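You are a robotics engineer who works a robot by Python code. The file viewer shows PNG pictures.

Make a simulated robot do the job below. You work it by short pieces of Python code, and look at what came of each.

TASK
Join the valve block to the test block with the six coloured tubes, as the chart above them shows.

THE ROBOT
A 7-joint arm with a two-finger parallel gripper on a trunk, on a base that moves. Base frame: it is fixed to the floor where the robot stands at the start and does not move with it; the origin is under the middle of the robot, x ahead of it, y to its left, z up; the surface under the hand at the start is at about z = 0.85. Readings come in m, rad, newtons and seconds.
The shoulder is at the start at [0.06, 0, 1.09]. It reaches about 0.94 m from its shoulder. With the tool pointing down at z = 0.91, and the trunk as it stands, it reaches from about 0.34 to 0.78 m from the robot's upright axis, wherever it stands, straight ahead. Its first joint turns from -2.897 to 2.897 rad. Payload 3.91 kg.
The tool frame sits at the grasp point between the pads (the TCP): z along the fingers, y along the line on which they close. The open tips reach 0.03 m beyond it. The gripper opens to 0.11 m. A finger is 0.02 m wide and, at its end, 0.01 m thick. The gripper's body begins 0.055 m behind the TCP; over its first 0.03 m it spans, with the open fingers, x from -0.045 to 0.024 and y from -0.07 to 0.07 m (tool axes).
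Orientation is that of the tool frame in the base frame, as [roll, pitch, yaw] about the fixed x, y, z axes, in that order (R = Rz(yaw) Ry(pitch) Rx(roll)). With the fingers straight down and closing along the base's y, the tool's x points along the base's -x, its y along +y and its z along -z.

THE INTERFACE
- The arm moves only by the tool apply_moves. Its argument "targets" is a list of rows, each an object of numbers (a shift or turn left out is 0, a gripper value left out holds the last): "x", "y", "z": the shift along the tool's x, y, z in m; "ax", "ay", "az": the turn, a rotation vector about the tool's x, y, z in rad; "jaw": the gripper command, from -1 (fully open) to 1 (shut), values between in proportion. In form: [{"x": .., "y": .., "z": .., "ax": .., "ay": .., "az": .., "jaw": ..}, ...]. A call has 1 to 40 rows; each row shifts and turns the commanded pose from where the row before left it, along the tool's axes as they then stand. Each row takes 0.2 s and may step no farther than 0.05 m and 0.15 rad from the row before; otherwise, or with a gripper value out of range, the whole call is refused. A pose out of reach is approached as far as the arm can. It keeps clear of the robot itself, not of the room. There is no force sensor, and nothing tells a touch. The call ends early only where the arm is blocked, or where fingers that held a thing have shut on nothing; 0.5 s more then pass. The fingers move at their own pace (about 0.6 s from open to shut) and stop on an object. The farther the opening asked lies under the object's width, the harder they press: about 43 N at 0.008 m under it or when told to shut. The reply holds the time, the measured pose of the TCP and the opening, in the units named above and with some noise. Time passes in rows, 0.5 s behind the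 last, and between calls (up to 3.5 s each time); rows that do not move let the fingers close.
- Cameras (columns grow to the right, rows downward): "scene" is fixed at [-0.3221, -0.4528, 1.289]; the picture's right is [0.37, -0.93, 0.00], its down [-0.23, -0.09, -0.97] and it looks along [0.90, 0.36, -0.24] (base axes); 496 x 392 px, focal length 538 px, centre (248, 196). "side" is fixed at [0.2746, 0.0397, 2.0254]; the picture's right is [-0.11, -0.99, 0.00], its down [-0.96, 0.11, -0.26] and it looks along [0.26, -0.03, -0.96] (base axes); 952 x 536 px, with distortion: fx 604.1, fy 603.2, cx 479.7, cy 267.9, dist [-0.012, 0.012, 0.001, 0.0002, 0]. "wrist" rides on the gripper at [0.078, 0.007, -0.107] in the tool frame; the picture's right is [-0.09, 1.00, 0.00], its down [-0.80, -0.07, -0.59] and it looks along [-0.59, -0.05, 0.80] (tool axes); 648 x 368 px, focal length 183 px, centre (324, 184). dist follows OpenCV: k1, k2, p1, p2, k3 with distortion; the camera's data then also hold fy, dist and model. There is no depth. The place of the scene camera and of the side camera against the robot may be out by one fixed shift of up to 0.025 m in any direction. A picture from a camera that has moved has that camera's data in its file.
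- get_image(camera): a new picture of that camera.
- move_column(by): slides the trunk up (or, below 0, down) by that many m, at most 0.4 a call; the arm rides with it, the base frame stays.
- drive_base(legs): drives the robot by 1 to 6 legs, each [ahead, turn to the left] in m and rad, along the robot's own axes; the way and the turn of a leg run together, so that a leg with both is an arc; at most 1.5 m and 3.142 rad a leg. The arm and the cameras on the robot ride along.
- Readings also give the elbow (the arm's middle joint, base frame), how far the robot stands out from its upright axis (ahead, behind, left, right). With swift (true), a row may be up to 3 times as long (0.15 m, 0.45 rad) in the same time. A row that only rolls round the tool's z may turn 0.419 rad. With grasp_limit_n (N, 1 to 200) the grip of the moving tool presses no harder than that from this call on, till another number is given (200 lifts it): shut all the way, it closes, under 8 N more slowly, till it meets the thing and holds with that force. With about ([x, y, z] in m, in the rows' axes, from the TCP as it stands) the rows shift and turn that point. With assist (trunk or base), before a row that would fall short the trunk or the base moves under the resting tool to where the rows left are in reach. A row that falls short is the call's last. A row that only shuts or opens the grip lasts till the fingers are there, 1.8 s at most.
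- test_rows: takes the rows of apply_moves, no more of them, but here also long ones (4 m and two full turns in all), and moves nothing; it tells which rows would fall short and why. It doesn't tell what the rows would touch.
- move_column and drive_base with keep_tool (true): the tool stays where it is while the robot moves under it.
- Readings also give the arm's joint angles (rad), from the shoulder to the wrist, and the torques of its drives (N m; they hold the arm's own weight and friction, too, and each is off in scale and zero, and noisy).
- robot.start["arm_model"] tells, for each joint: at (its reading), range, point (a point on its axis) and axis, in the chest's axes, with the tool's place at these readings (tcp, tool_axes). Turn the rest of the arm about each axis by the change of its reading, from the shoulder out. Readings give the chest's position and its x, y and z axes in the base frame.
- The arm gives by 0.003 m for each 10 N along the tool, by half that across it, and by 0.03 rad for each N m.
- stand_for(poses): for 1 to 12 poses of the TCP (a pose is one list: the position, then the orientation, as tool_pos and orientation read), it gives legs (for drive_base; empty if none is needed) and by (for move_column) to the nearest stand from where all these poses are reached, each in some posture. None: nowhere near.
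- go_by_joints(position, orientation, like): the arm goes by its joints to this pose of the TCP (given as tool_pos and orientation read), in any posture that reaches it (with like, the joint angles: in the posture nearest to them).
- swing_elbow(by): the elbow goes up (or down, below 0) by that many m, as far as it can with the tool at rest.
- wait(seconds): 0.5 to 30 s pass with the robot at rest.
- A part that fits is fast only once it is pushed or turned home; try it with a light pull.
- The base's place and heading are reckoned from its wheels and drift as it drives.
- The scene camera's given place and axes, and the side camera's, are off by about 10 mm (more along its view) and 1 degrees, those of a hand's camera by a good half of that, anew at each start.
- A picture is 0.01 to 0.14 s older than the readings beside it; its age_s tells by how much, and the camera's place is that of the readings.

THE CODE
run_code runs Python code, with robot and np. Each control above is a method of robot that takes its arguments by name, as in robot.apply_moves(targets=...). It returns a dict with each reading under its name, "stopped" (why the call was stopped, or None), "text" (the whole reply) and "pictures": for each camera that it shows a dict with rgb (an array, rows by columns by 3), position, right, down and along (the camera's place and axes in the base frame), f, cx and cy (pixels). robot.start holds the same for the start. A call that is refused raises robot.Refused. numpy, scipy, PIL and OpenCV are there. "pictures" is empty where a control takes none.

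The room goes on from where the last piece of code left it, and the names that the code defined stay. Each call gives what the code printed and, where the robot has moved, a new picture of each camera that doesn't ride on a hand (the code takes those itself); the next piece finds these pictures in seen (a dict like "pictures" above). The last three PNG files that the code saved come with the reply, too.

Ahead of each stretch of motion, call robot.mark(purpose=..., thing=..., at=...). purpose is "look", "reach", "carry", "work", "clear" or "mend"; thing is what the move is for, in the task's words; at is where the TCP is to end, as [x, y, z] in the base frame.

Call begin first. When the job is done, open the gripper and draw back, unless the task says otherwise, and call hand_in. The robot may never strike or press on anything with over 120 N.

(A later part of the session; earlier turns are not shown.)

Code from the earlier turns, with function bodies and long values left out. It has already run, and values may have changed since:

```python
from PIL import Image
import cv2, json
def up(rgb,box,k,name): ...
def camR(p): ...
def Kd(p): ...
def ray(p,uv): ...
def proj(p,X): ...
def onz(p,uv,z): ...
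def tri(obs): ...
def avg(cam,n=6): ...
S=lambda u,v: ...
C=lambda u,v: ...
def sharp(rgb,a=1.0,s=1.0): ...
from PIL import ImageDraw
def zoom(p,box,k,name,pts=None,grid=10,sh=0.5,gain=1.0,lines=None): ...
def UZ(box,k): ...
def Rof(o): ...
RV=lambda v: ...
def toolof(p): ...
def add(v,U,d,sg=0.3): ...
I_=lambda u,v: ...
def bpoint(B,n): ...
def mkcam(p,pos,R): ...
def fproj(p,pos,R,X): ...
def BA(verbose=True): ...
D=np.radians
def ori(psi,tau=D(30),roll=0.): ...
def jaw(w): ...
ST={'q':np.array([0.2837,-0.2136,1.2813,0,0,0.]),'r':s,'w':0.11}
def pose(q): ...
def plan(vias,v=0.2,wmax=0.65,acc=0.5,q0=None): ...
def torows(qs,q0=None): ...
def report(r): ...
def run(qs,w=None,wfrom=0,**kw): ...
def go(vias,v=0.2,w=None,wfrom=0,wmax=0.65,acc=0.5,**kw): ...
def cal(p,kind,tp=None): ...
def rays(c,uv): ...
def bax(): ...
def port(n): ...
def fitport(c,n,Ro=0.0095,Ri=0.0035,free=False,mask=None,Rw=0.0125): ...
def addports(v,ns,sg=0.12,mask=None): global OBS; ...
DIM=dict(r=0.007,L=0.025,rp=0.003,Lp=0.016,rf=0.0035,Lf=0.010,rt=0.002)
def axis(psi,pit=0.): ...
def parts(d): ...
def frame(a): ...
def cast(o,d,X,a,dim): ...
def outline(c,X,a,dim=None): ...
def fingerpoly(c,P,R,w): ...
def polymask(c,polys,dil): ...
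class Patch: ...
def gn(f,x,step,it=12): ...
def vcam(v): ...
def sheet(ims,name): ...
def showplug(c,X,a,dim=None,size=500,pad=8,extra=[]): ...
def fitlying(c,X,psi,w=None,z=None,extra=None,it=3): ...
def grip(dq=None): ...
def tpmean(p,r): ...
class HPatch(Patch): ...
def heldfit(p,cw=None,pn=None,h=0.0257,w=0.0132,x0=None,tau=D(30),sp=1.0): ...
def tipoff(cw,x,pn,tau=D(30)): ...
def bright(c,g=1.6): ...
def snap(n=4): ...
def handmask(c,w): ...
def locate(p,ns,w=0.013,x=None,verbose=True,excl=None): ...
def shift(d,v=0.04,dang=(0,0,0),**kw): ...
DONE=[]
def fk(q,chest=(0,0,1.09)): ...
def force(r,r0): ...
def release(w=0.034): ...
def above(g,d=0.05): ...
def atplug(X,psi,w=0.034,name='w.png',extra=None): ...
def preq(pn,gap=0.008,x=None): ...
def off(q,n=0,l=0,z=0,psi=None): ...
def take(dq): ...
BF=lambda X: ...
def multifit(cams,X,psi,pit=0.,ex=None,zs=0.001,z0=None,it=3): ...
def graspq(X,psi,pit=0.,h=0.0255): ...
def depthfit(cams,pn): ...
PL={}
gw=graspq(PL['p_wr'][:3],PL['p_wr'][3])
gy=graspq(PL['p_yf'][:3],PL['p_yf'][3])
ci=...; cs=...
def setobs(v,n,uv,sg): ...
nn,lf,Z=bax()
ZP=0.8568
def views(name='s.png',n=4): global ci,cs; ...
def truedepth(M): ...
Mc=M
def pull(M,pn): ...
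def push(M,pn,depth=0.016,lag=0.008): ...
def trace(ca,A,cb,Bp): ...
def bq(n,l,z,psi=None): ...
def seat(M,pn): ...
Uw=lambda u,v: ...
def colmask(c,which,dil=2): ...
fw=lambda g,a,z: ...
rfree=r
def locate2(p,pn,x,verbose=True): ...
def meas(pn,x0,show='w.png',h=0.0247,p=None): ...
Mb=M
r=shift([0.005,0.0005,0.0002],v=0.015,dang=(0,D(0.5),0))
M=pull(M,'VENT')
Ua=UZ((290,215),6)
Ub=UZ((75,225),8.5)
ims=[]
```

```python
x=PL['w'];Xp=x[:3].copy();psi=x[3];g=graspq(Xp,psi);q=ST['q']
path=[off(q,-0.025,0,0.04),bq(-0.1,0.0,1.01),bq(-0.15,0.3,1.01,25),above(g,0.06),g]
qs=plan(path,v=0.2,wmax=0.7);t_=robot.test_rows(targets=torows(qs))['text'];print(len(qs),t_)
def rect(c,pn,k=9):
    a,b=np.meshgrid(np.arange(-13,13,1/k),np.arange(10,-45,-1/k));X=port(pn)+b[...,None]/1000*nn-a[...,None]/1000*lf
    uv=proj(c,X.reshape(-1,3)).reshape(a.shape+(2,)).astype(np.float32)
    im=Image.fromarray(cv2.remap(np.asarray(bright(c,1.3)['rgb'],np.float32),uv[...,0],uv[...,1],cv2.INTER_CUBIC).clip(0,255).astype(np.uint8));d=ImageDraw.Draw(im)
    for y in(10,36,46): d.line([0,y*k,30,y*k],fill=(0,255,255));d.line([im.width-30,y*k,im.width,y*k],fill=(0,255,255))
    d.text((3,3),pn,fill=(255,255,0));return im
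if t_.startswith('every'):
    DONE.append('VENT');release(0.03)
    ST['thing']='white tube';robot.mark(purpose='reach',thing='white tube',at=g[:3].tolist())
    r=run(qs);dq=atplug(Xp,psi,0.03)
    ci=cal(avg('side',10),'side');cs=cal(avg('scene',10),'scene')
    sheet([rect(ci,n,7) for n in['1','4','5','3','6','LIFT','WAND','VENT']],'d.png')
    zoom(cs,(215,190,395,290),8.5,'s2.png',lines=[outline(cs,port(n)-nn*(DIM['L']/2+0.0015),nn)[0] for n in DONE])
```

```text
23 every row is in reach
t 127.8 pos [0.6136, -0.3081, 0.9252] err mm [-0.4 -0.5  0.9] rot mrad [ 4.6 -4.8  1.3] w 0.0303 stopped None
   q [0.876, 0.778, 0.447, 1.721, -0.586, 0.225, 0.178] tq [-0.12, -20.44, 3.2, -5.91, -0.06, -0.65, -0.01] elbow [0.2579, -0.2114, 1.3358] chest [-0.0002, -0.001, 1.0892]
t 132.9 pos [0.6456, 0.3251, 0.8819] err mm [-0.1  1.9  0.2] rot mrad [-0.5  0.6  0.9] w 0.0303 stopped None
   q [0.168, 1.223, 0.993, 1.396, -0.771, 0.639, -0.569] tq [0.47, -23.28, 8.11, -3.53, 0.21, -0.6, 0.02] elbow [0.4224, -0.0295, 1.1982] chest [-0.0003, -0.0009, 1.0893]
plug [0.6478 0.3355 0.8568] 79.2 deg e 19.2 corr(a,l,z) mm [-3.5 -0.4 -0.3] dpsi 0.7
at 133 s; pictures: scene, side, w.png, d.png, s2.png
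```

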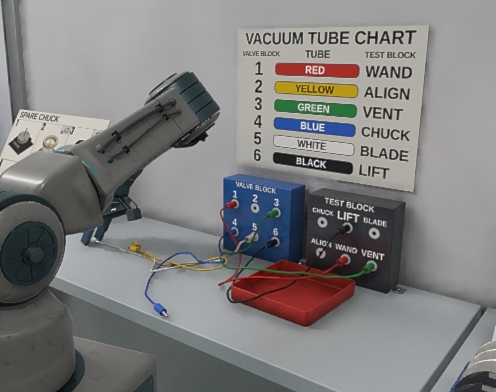

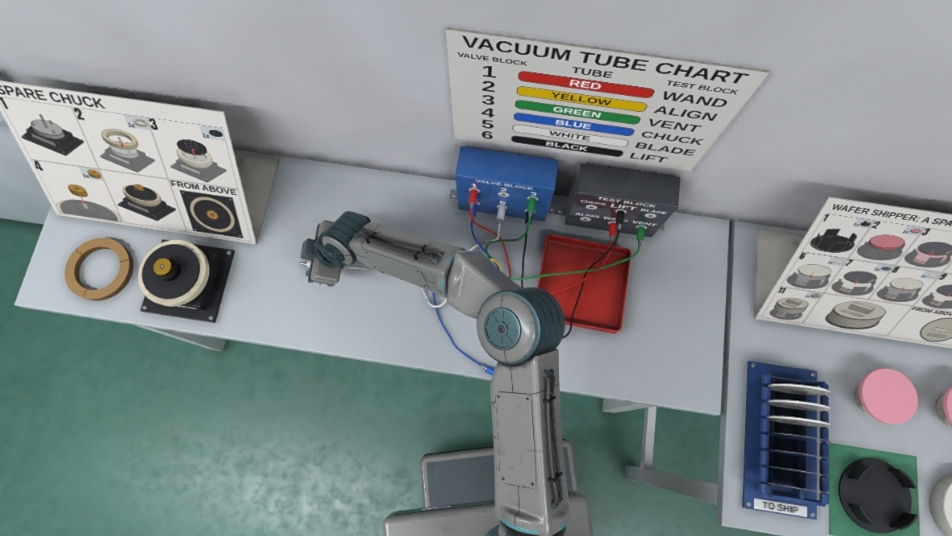

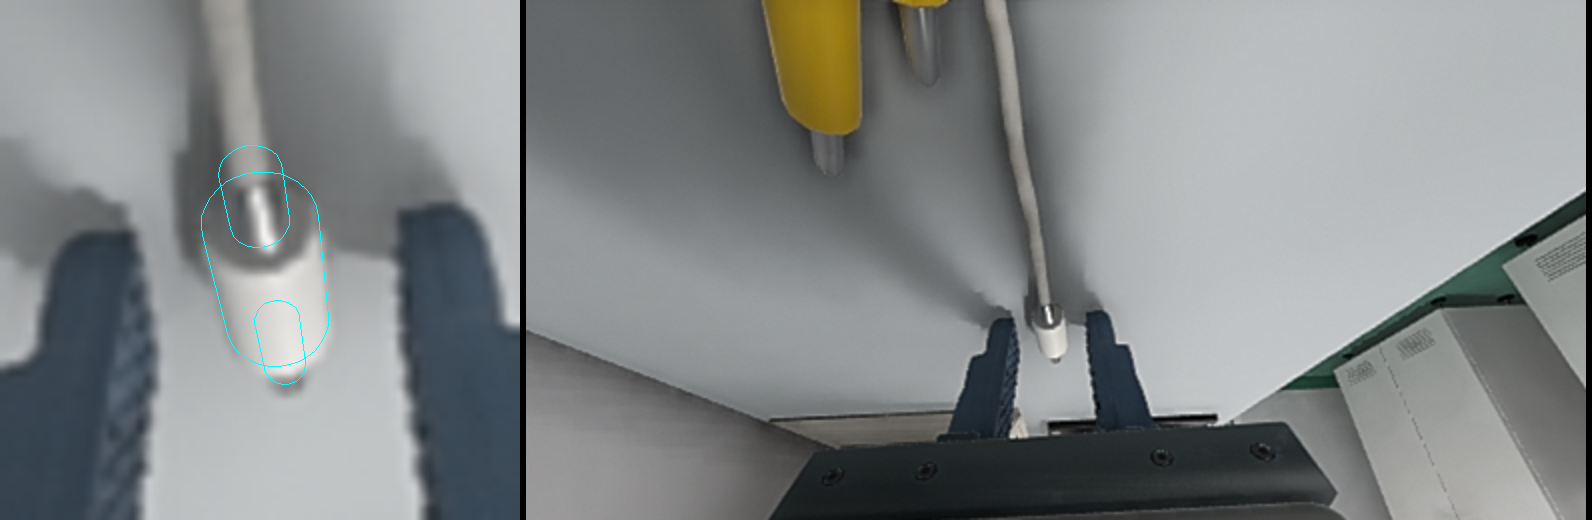

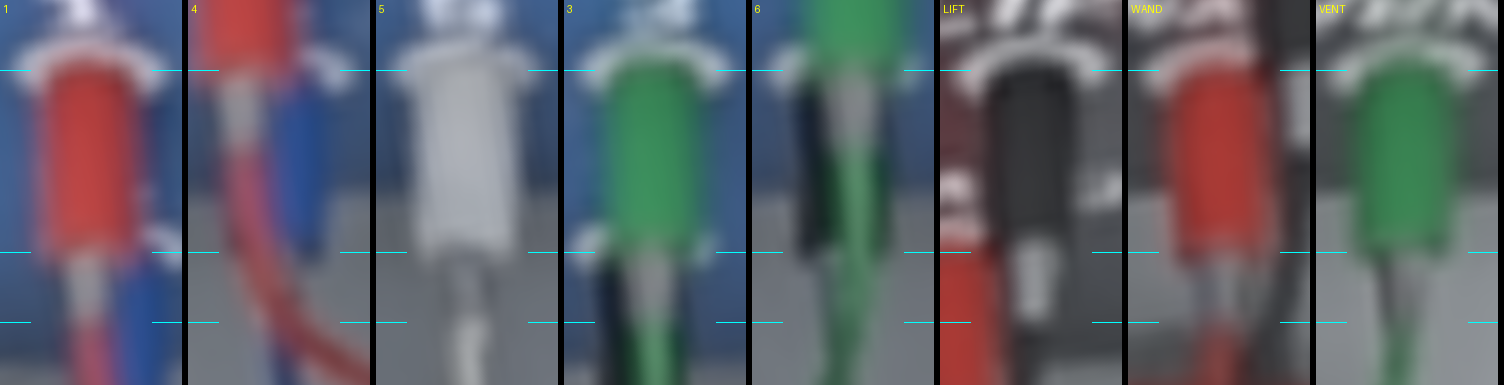

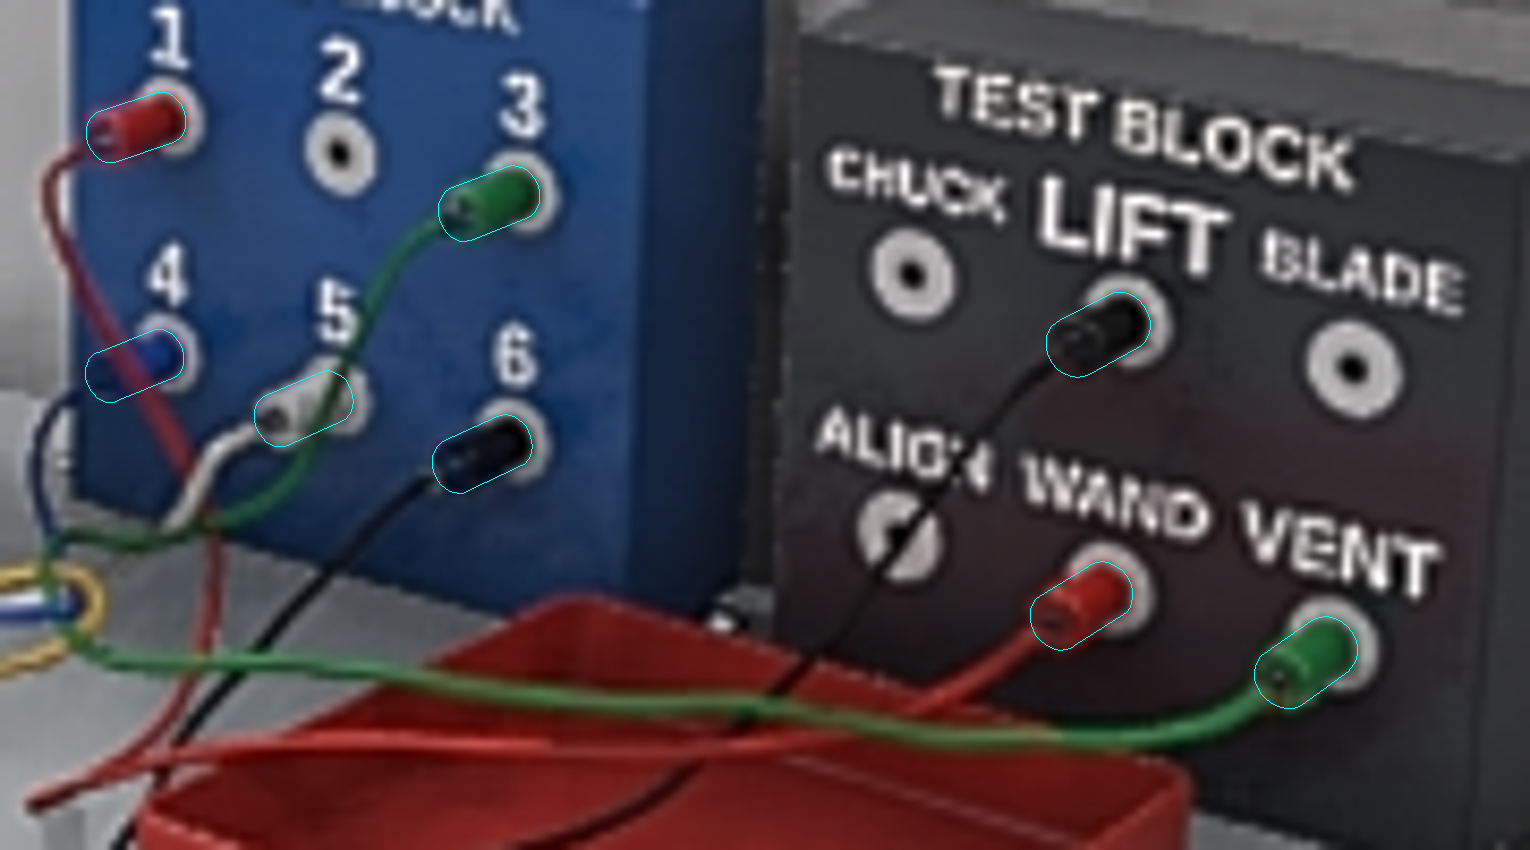

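```python
xh=take(np.r_[frame(axis(psi))@[-0.003,-0.0003,-0.0003],D(0.7),D(2)])
pre=preq('BLADE',x=xh)
robot.mark(purpose='carry',thing='white tube',at=pre[:3].tolist())
r=go([bq(-0.125,0.545,0.925,65),bq(-0.07,0.485,0.965,42),bq(-0.06,0.415,0.995,12)],v=0.08)
views();p=snap();zoom(p,(0,0,648,260),2.4,'w.png');zoom(cs,(85,180,265,325),8,'s2.png')
```

```text
t 133.6 pos [0.6452, 0.3213, 0.8818] err mm [-0.3  1.1  0.4] rot mrad [-0.5 -5.6 -5.1] w 0.0124 stopped None
   q [0.195, 1.236, 1.012, 1.415, -0.77, 0.609, -0.595] tq [0.4, -22.82, 8.26, -3.4, 0.27, -0.59, -0.04] elbow [0.4263, -0.0396, 1.1974] chest [-0.0002, -0.001, 1.0893]
held [ 11.9   0.3 -24.7] [-0.1 -0.5] 14.376146555076426
t 137.7 pos [0.7055, 0.1558, 0.9955] err mm [-0.3  0.7  0.5] rot mrad [ 0.8  2.8 -5.1] w 0.0124 stopped None
   q [0.065, 0.716, 0.45, 1.58, -0.714, 0.452, 0.585] tq [0.05, -21.17, 3.04, -7.01, -0.14, -0.53, -0.07] elbow [0.3363, -0.0009, 1.355] chest [0.0004, -0.0001, 1.091]
at 138 s; pictures: scene, side, s.png, w.png, s2.png
```

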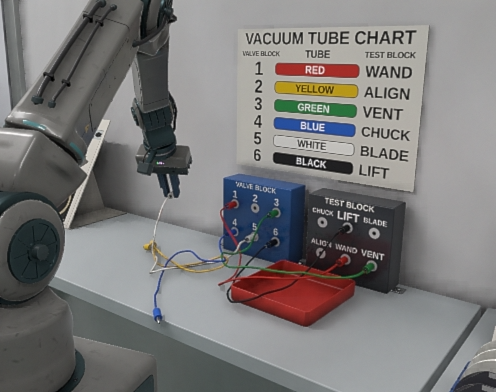

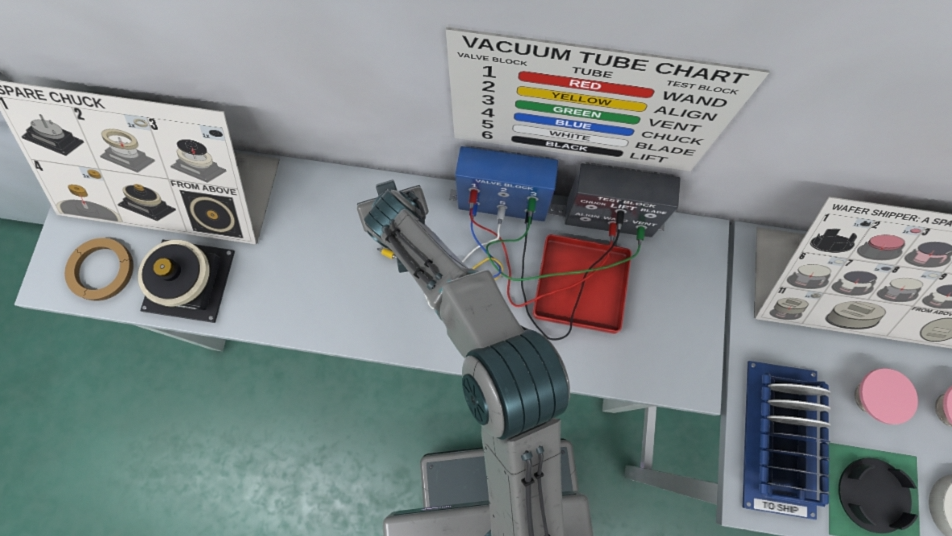

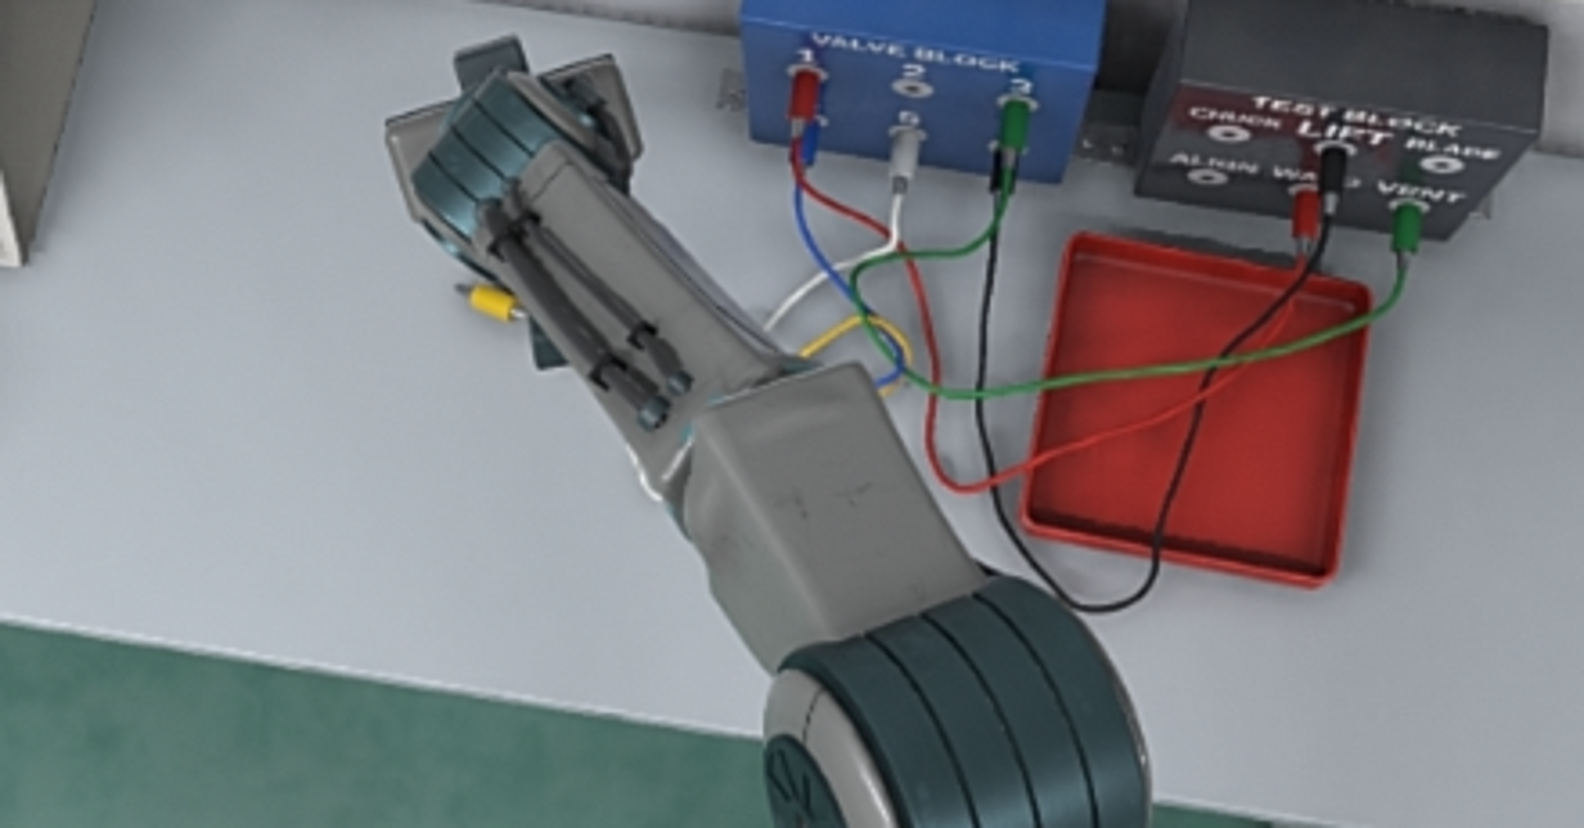

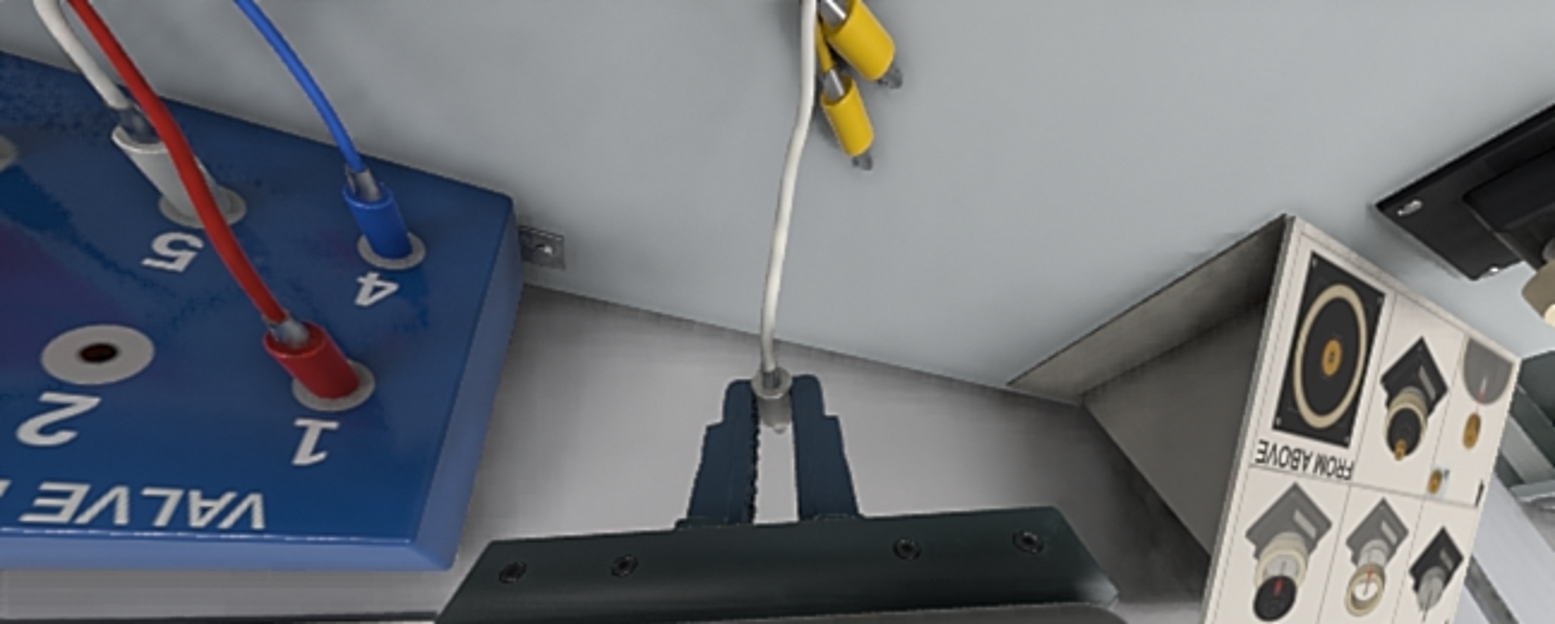

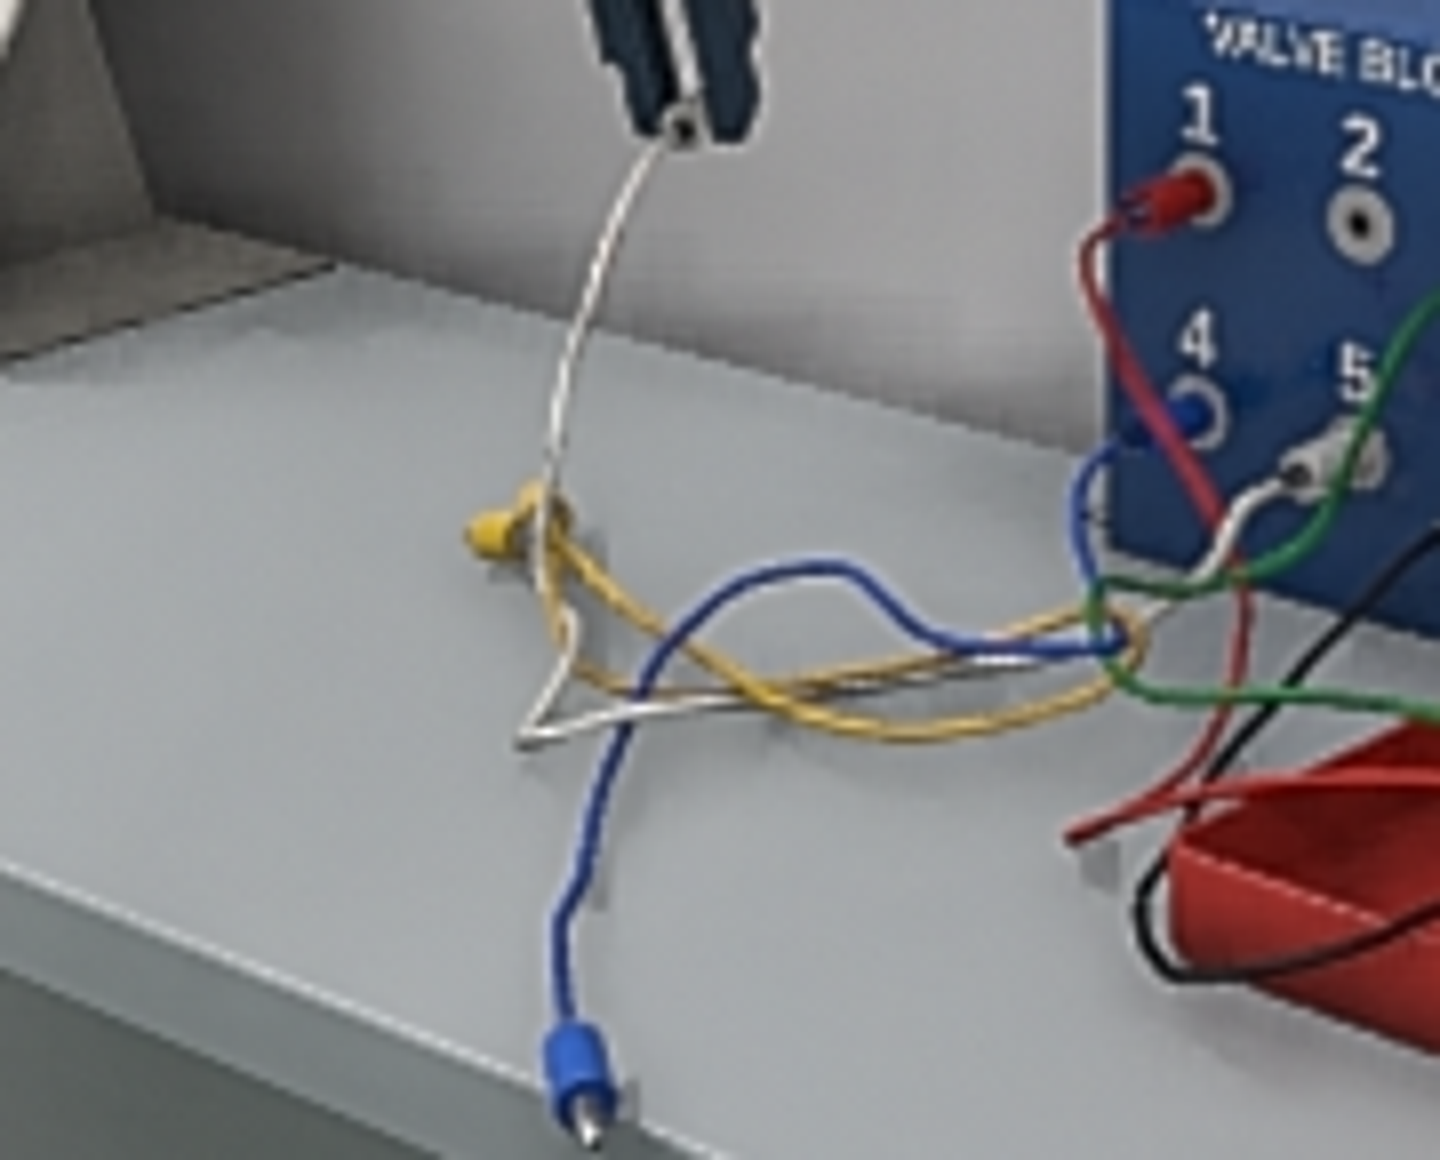

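```python
v1=bq(-0.1,0.37,1.08,-5);v1[4]=D(38);v2=bq(-0.16,0.31,1.14,-20);v2[4]=D(42)
print(robot.test_rows(targets=torows(plan([v1,v2],v=0.07)))['text'])
r=go([v1,v2],v=0.07)
views();p=snap();zoom(p,(0,0,648,260),2.4,'w.png');zoom(cs,(85,150,295,335),6,'s2.png')
```

```text
every row is in reach
t 142.2 pos [0.5806, 0.0809, 1.1409] err mm [-1.4  1.4  0.9] rot mrad [-1.1  2.6 -3.3] w 0.0124 stopped None
   q [-0.288, 0.171, 0.031, 1.995, -0.918, 0.555, 1.365] tq [0.76, -13.28, 0.64, -7.94, -0.29, -0.08, -0.1] elbow [0.1589, 0.0299, 1.4599] chest [0.0003, -0.0001, 1.091]
at 143 s; pictures: scene, side, s.png, w.png, s2.png
```

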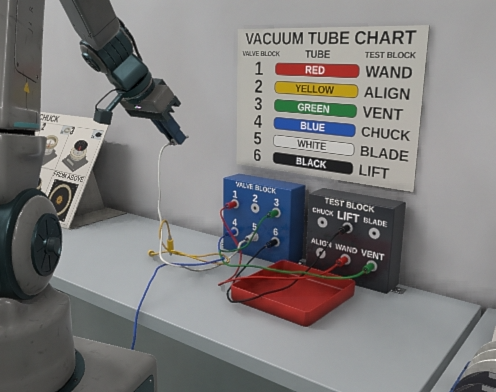

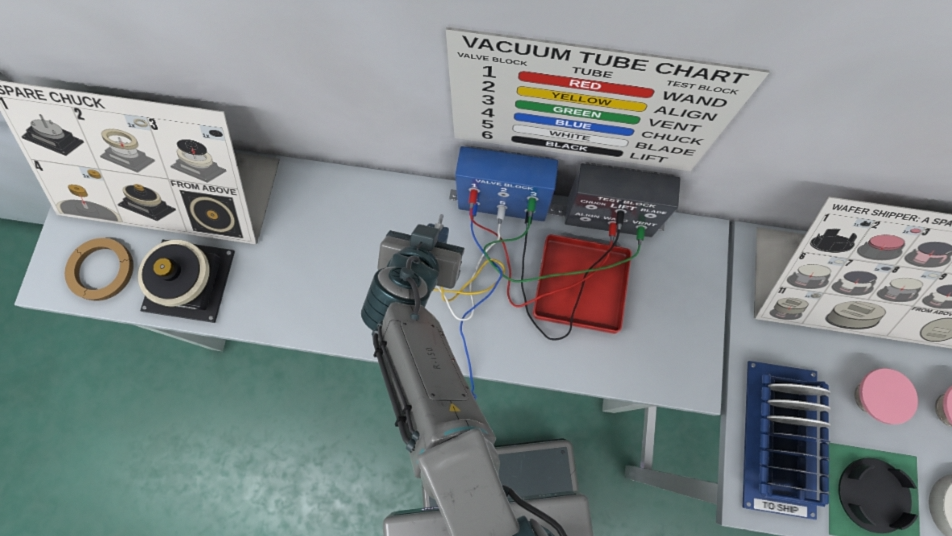

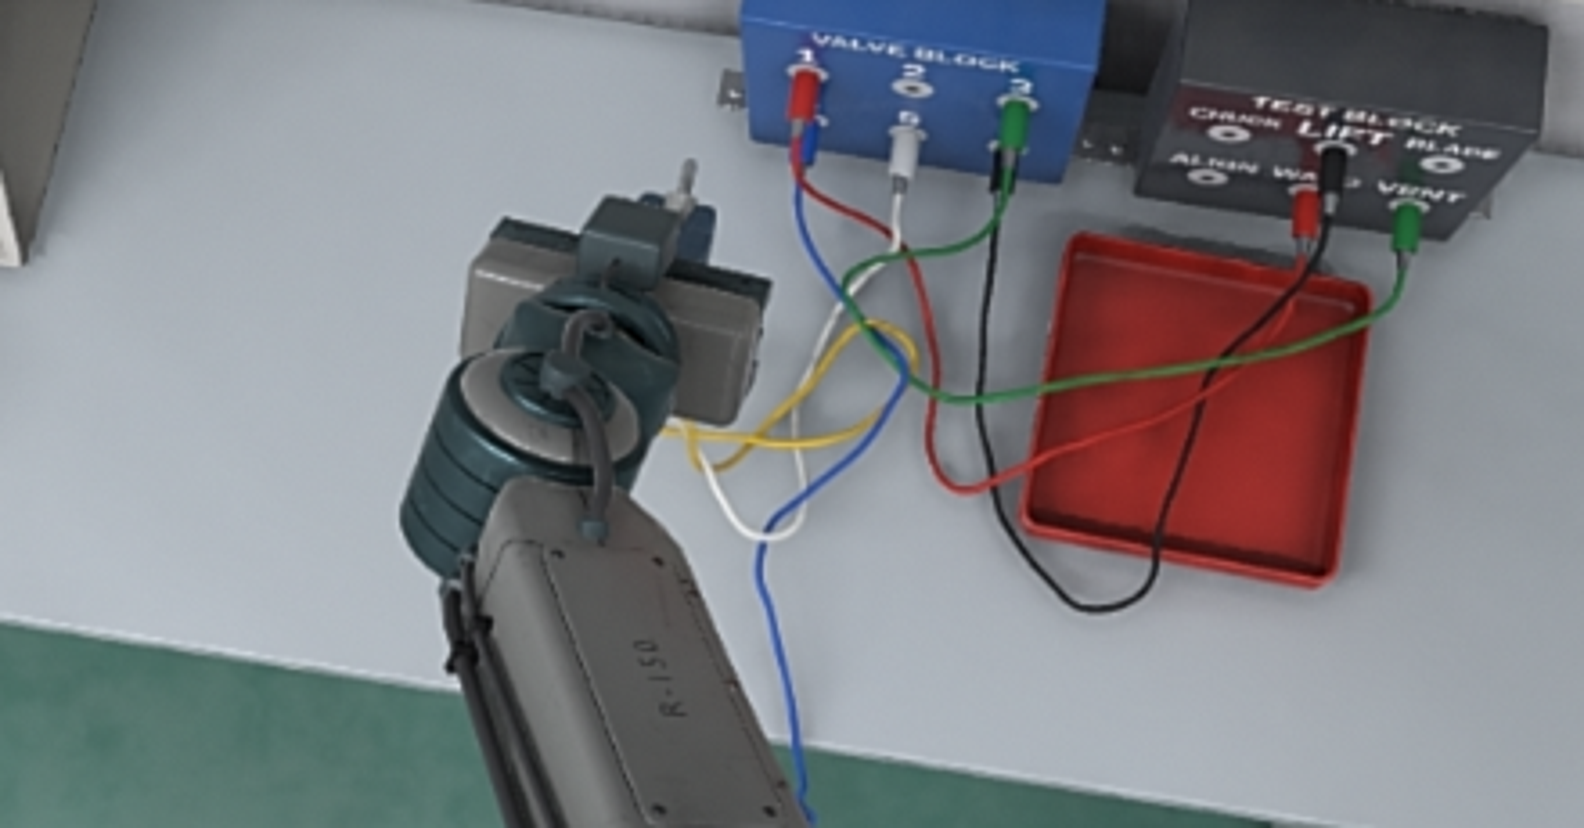

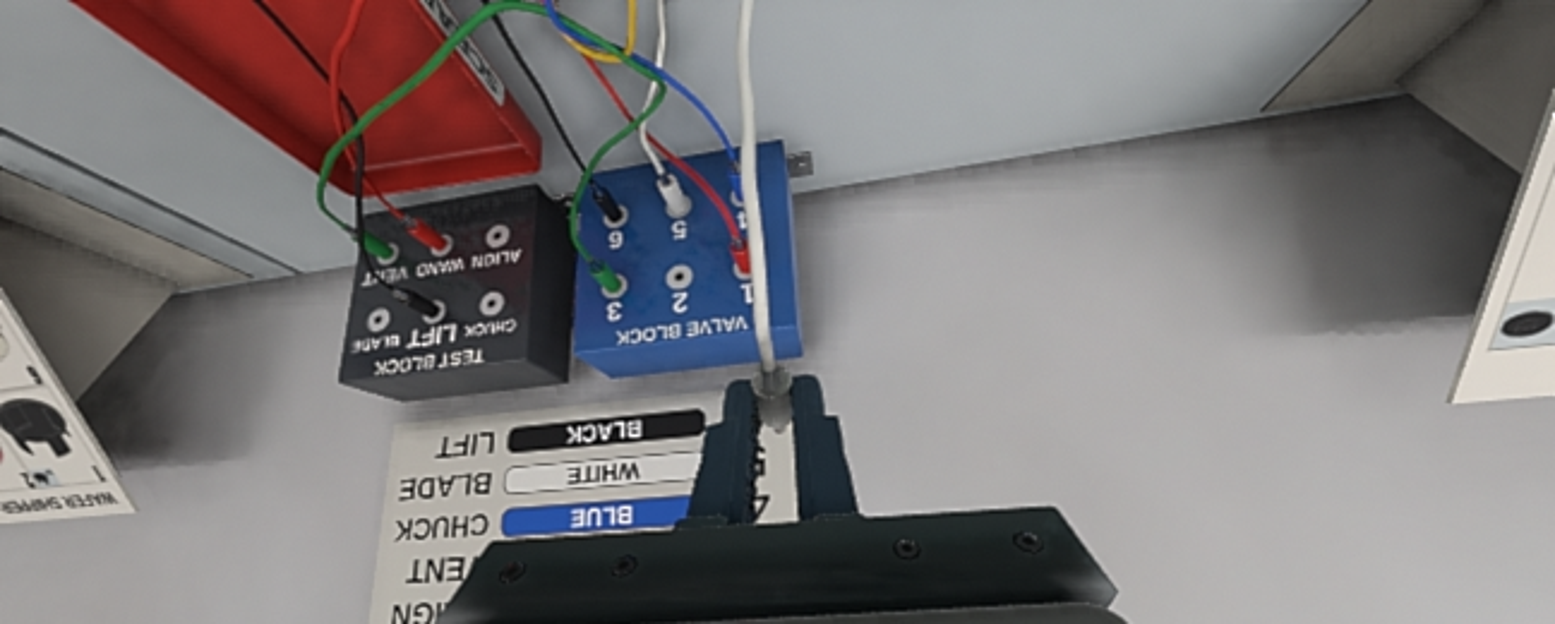

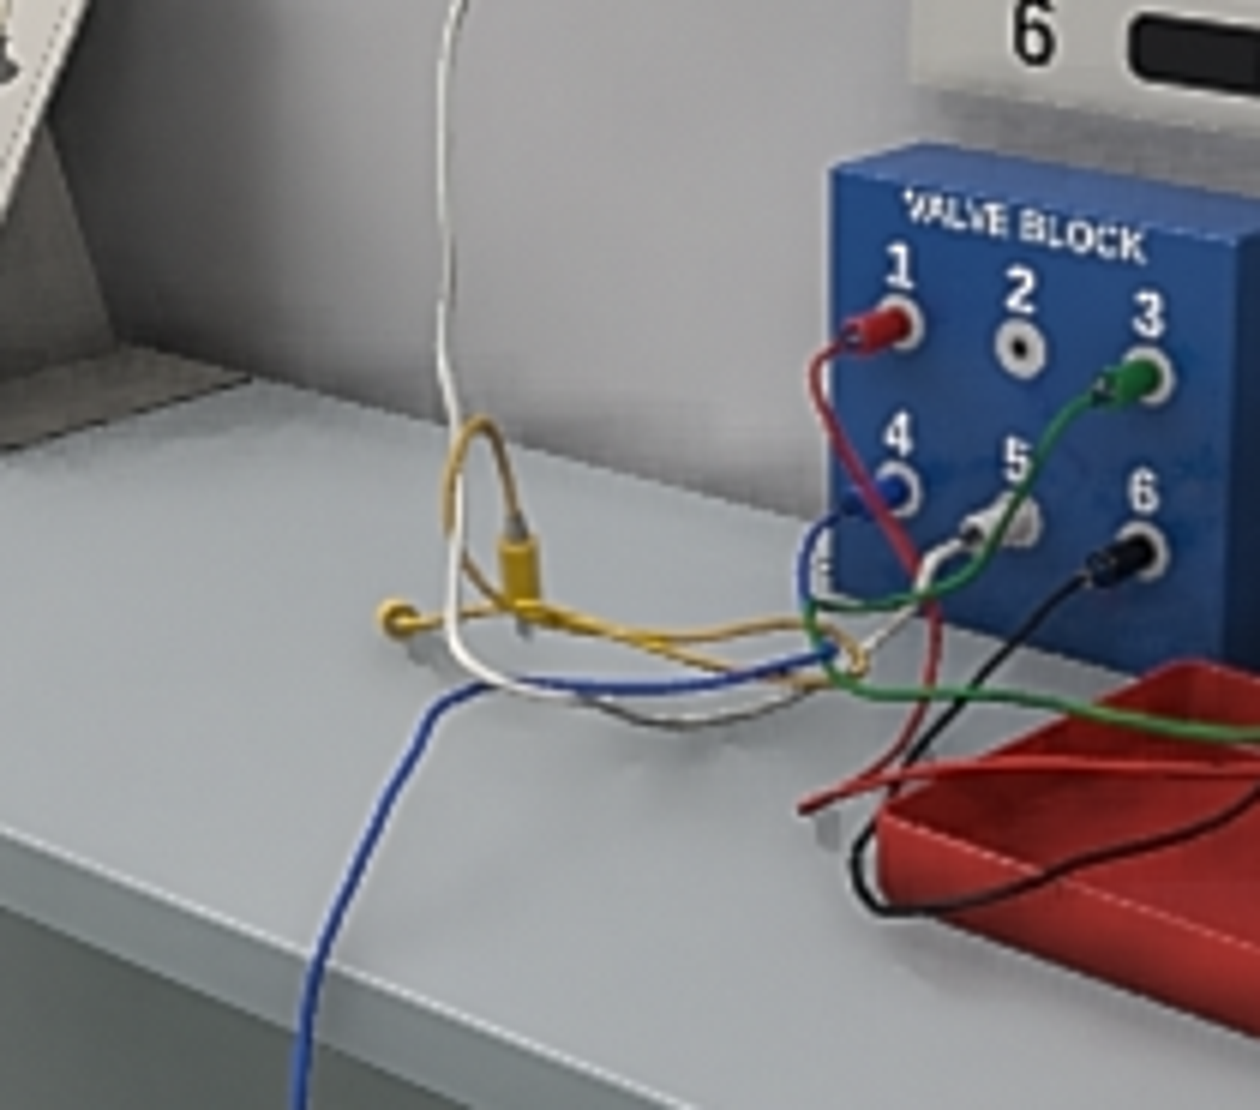

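```python
v1=bq(-0.21,0.27,1.16,-25);v1[4]=D(28);v2=bq(-0.27,0.2,1.14,-35);v2[4]=D(15)
qs=plan([v1,v2],v=0.07)
t_=robot.test_rows(targets=torows(qs+[bq(-0.2,0.05,1.05,-30),preq('BLADE'),above(gy,0.02),above(gw,0.05)]))['text'];print(t_)
if t_.startswith('every'): r=run(qs)
views();p=snap();zoom(p,(0,0,648,260),2.4,'w.png');zoom(cs,(85,150,295,335),6,'s2.png')
```

```text
every row is in reach
t 146.8 pos [0.4473, 0.0038, 1.1405] err mm [0.  2.1 0.5] rot mrad [-3.5  1.   1.3] w 0.0124 stopped None
   q [-0.103, -0.051, -0.003, 2.115, -0.222, 0.888, 0.834] tq [0.85, -8.84, -0.12, -7.22, -0.09, -0.04, -0.11] elbow [0.0801, 0.0011, 1.4723] chest [0.0002, 0.0, 1.091]
at 148 s; pictures: scene, side, s.png, w.png, s2.png
```

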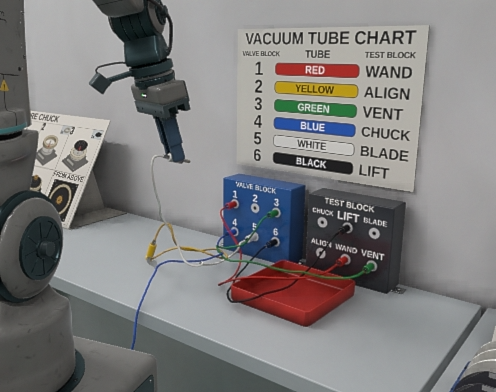

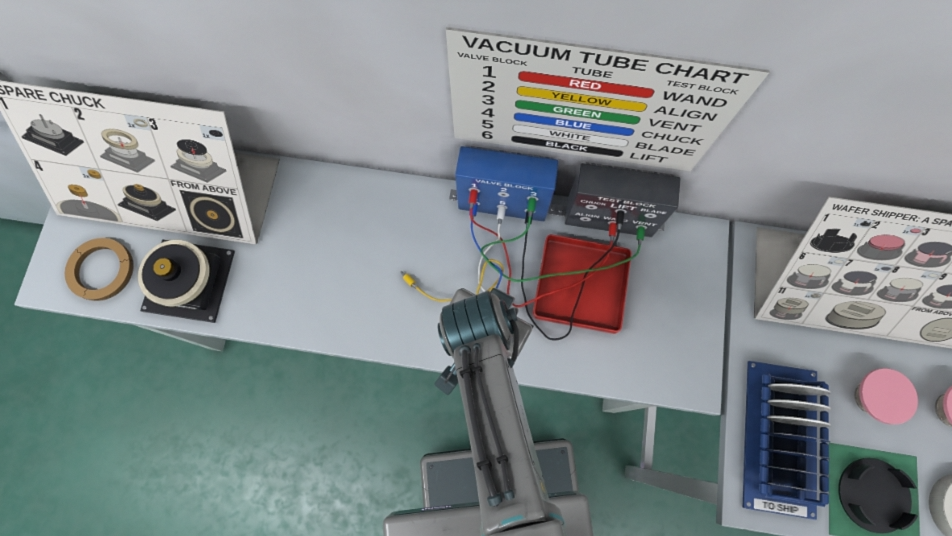

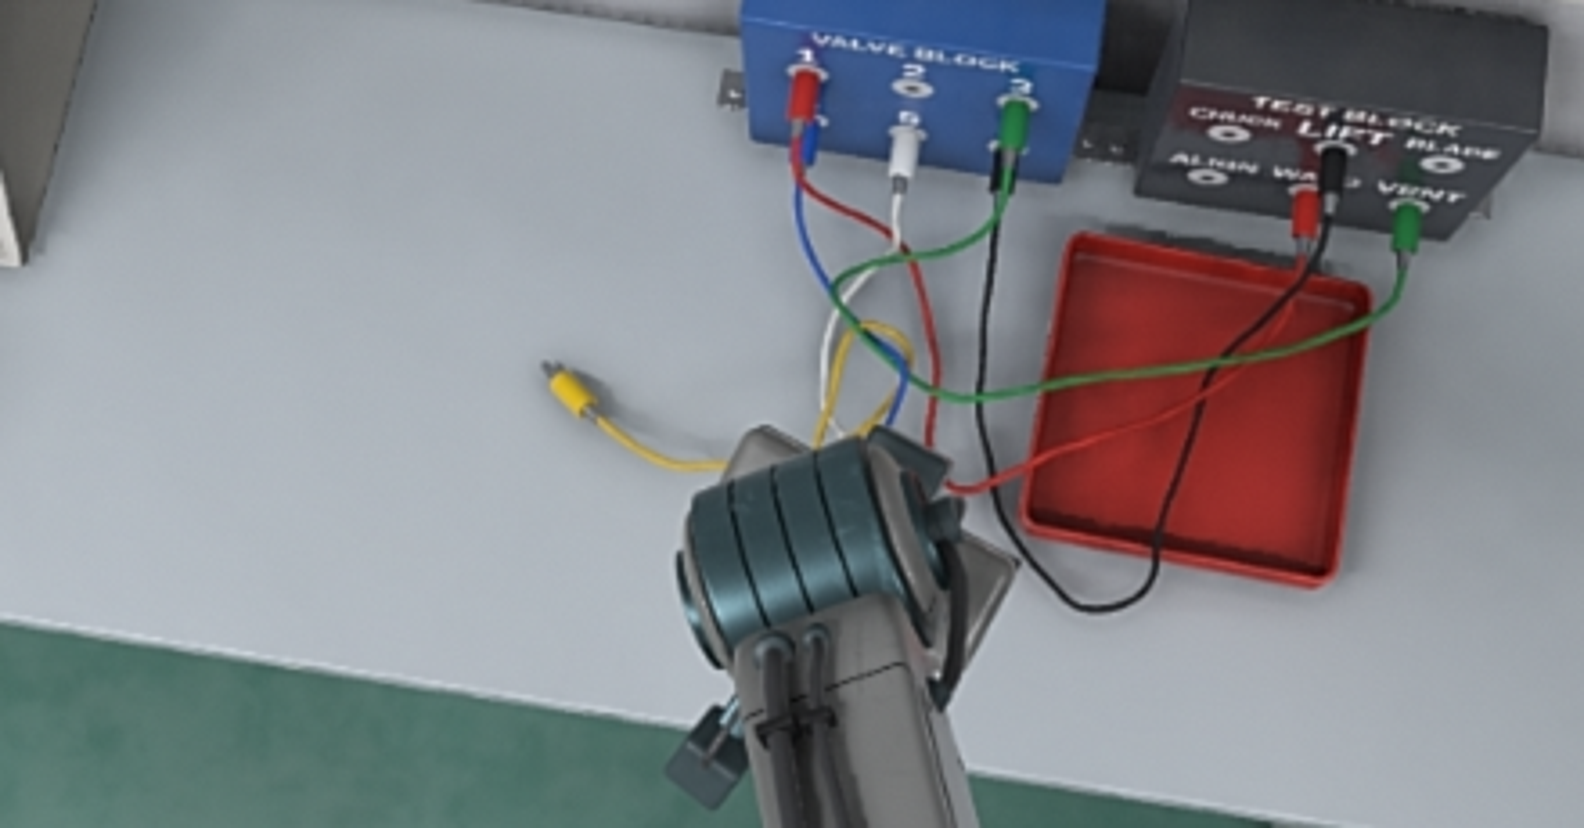

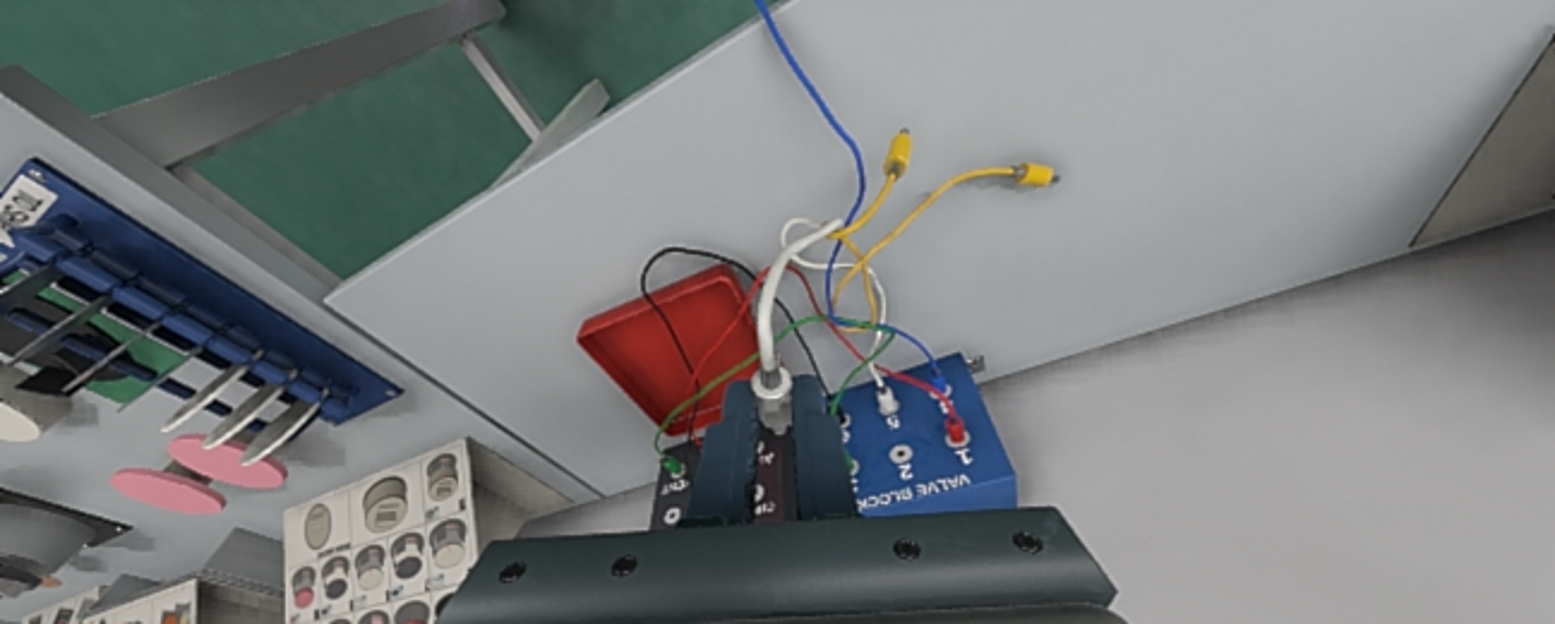

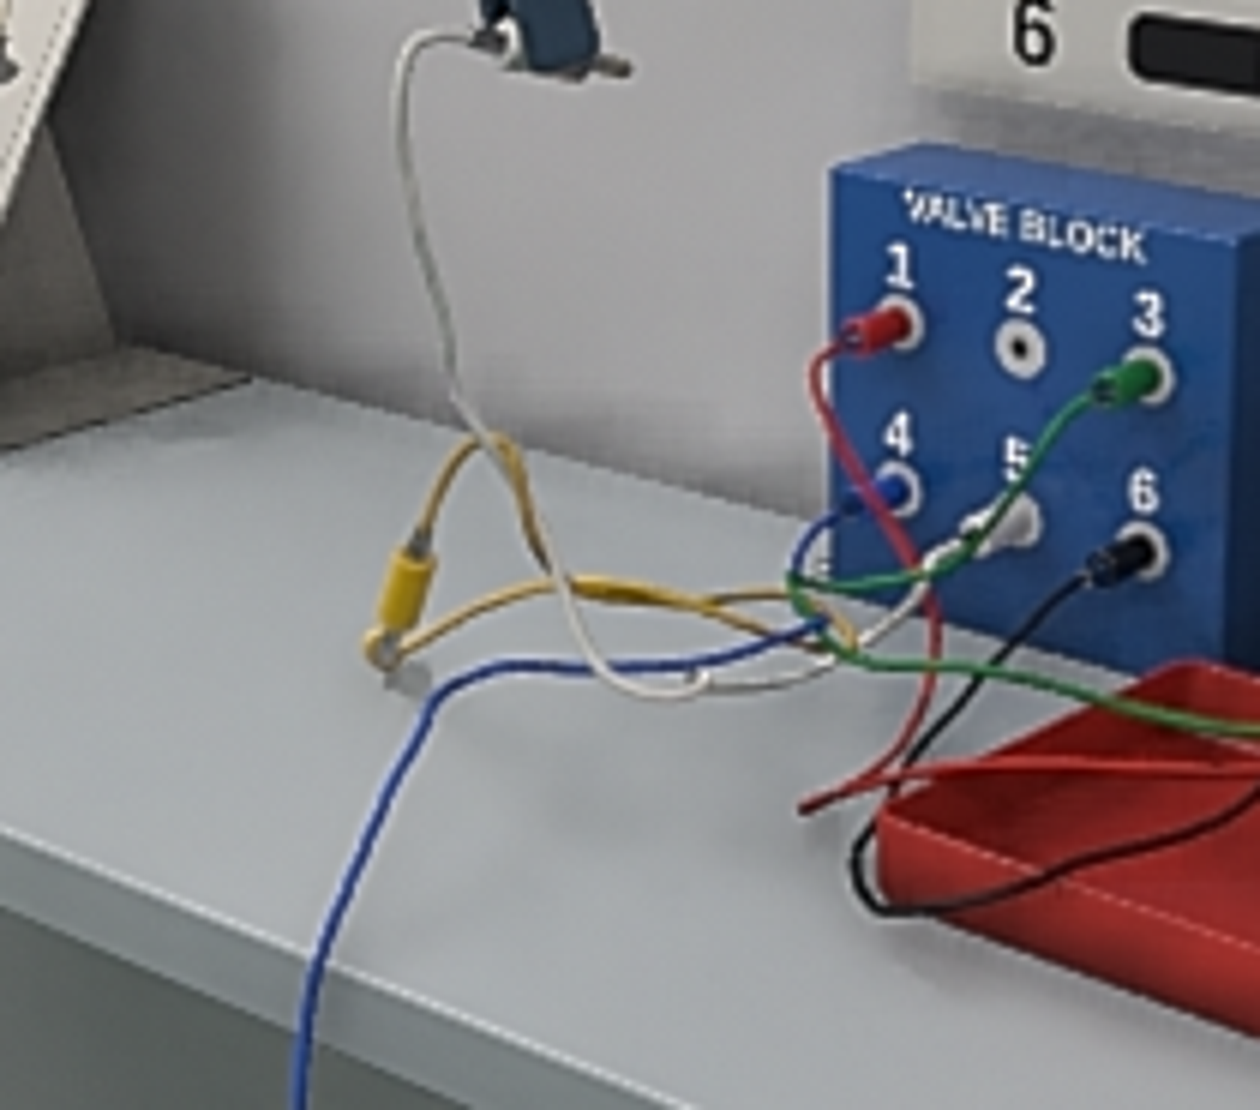

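```python
cs=cal(avg('scene',12),'scene');p=snap(10)
sheet([zoom(cs,(140,200,200,275),14,None,sh=0.3),zoom(p,(315,45,395,145),10.5,None,sh=0.3)],'s.png')
```

```text
at 148 s; pictures: s.png
```

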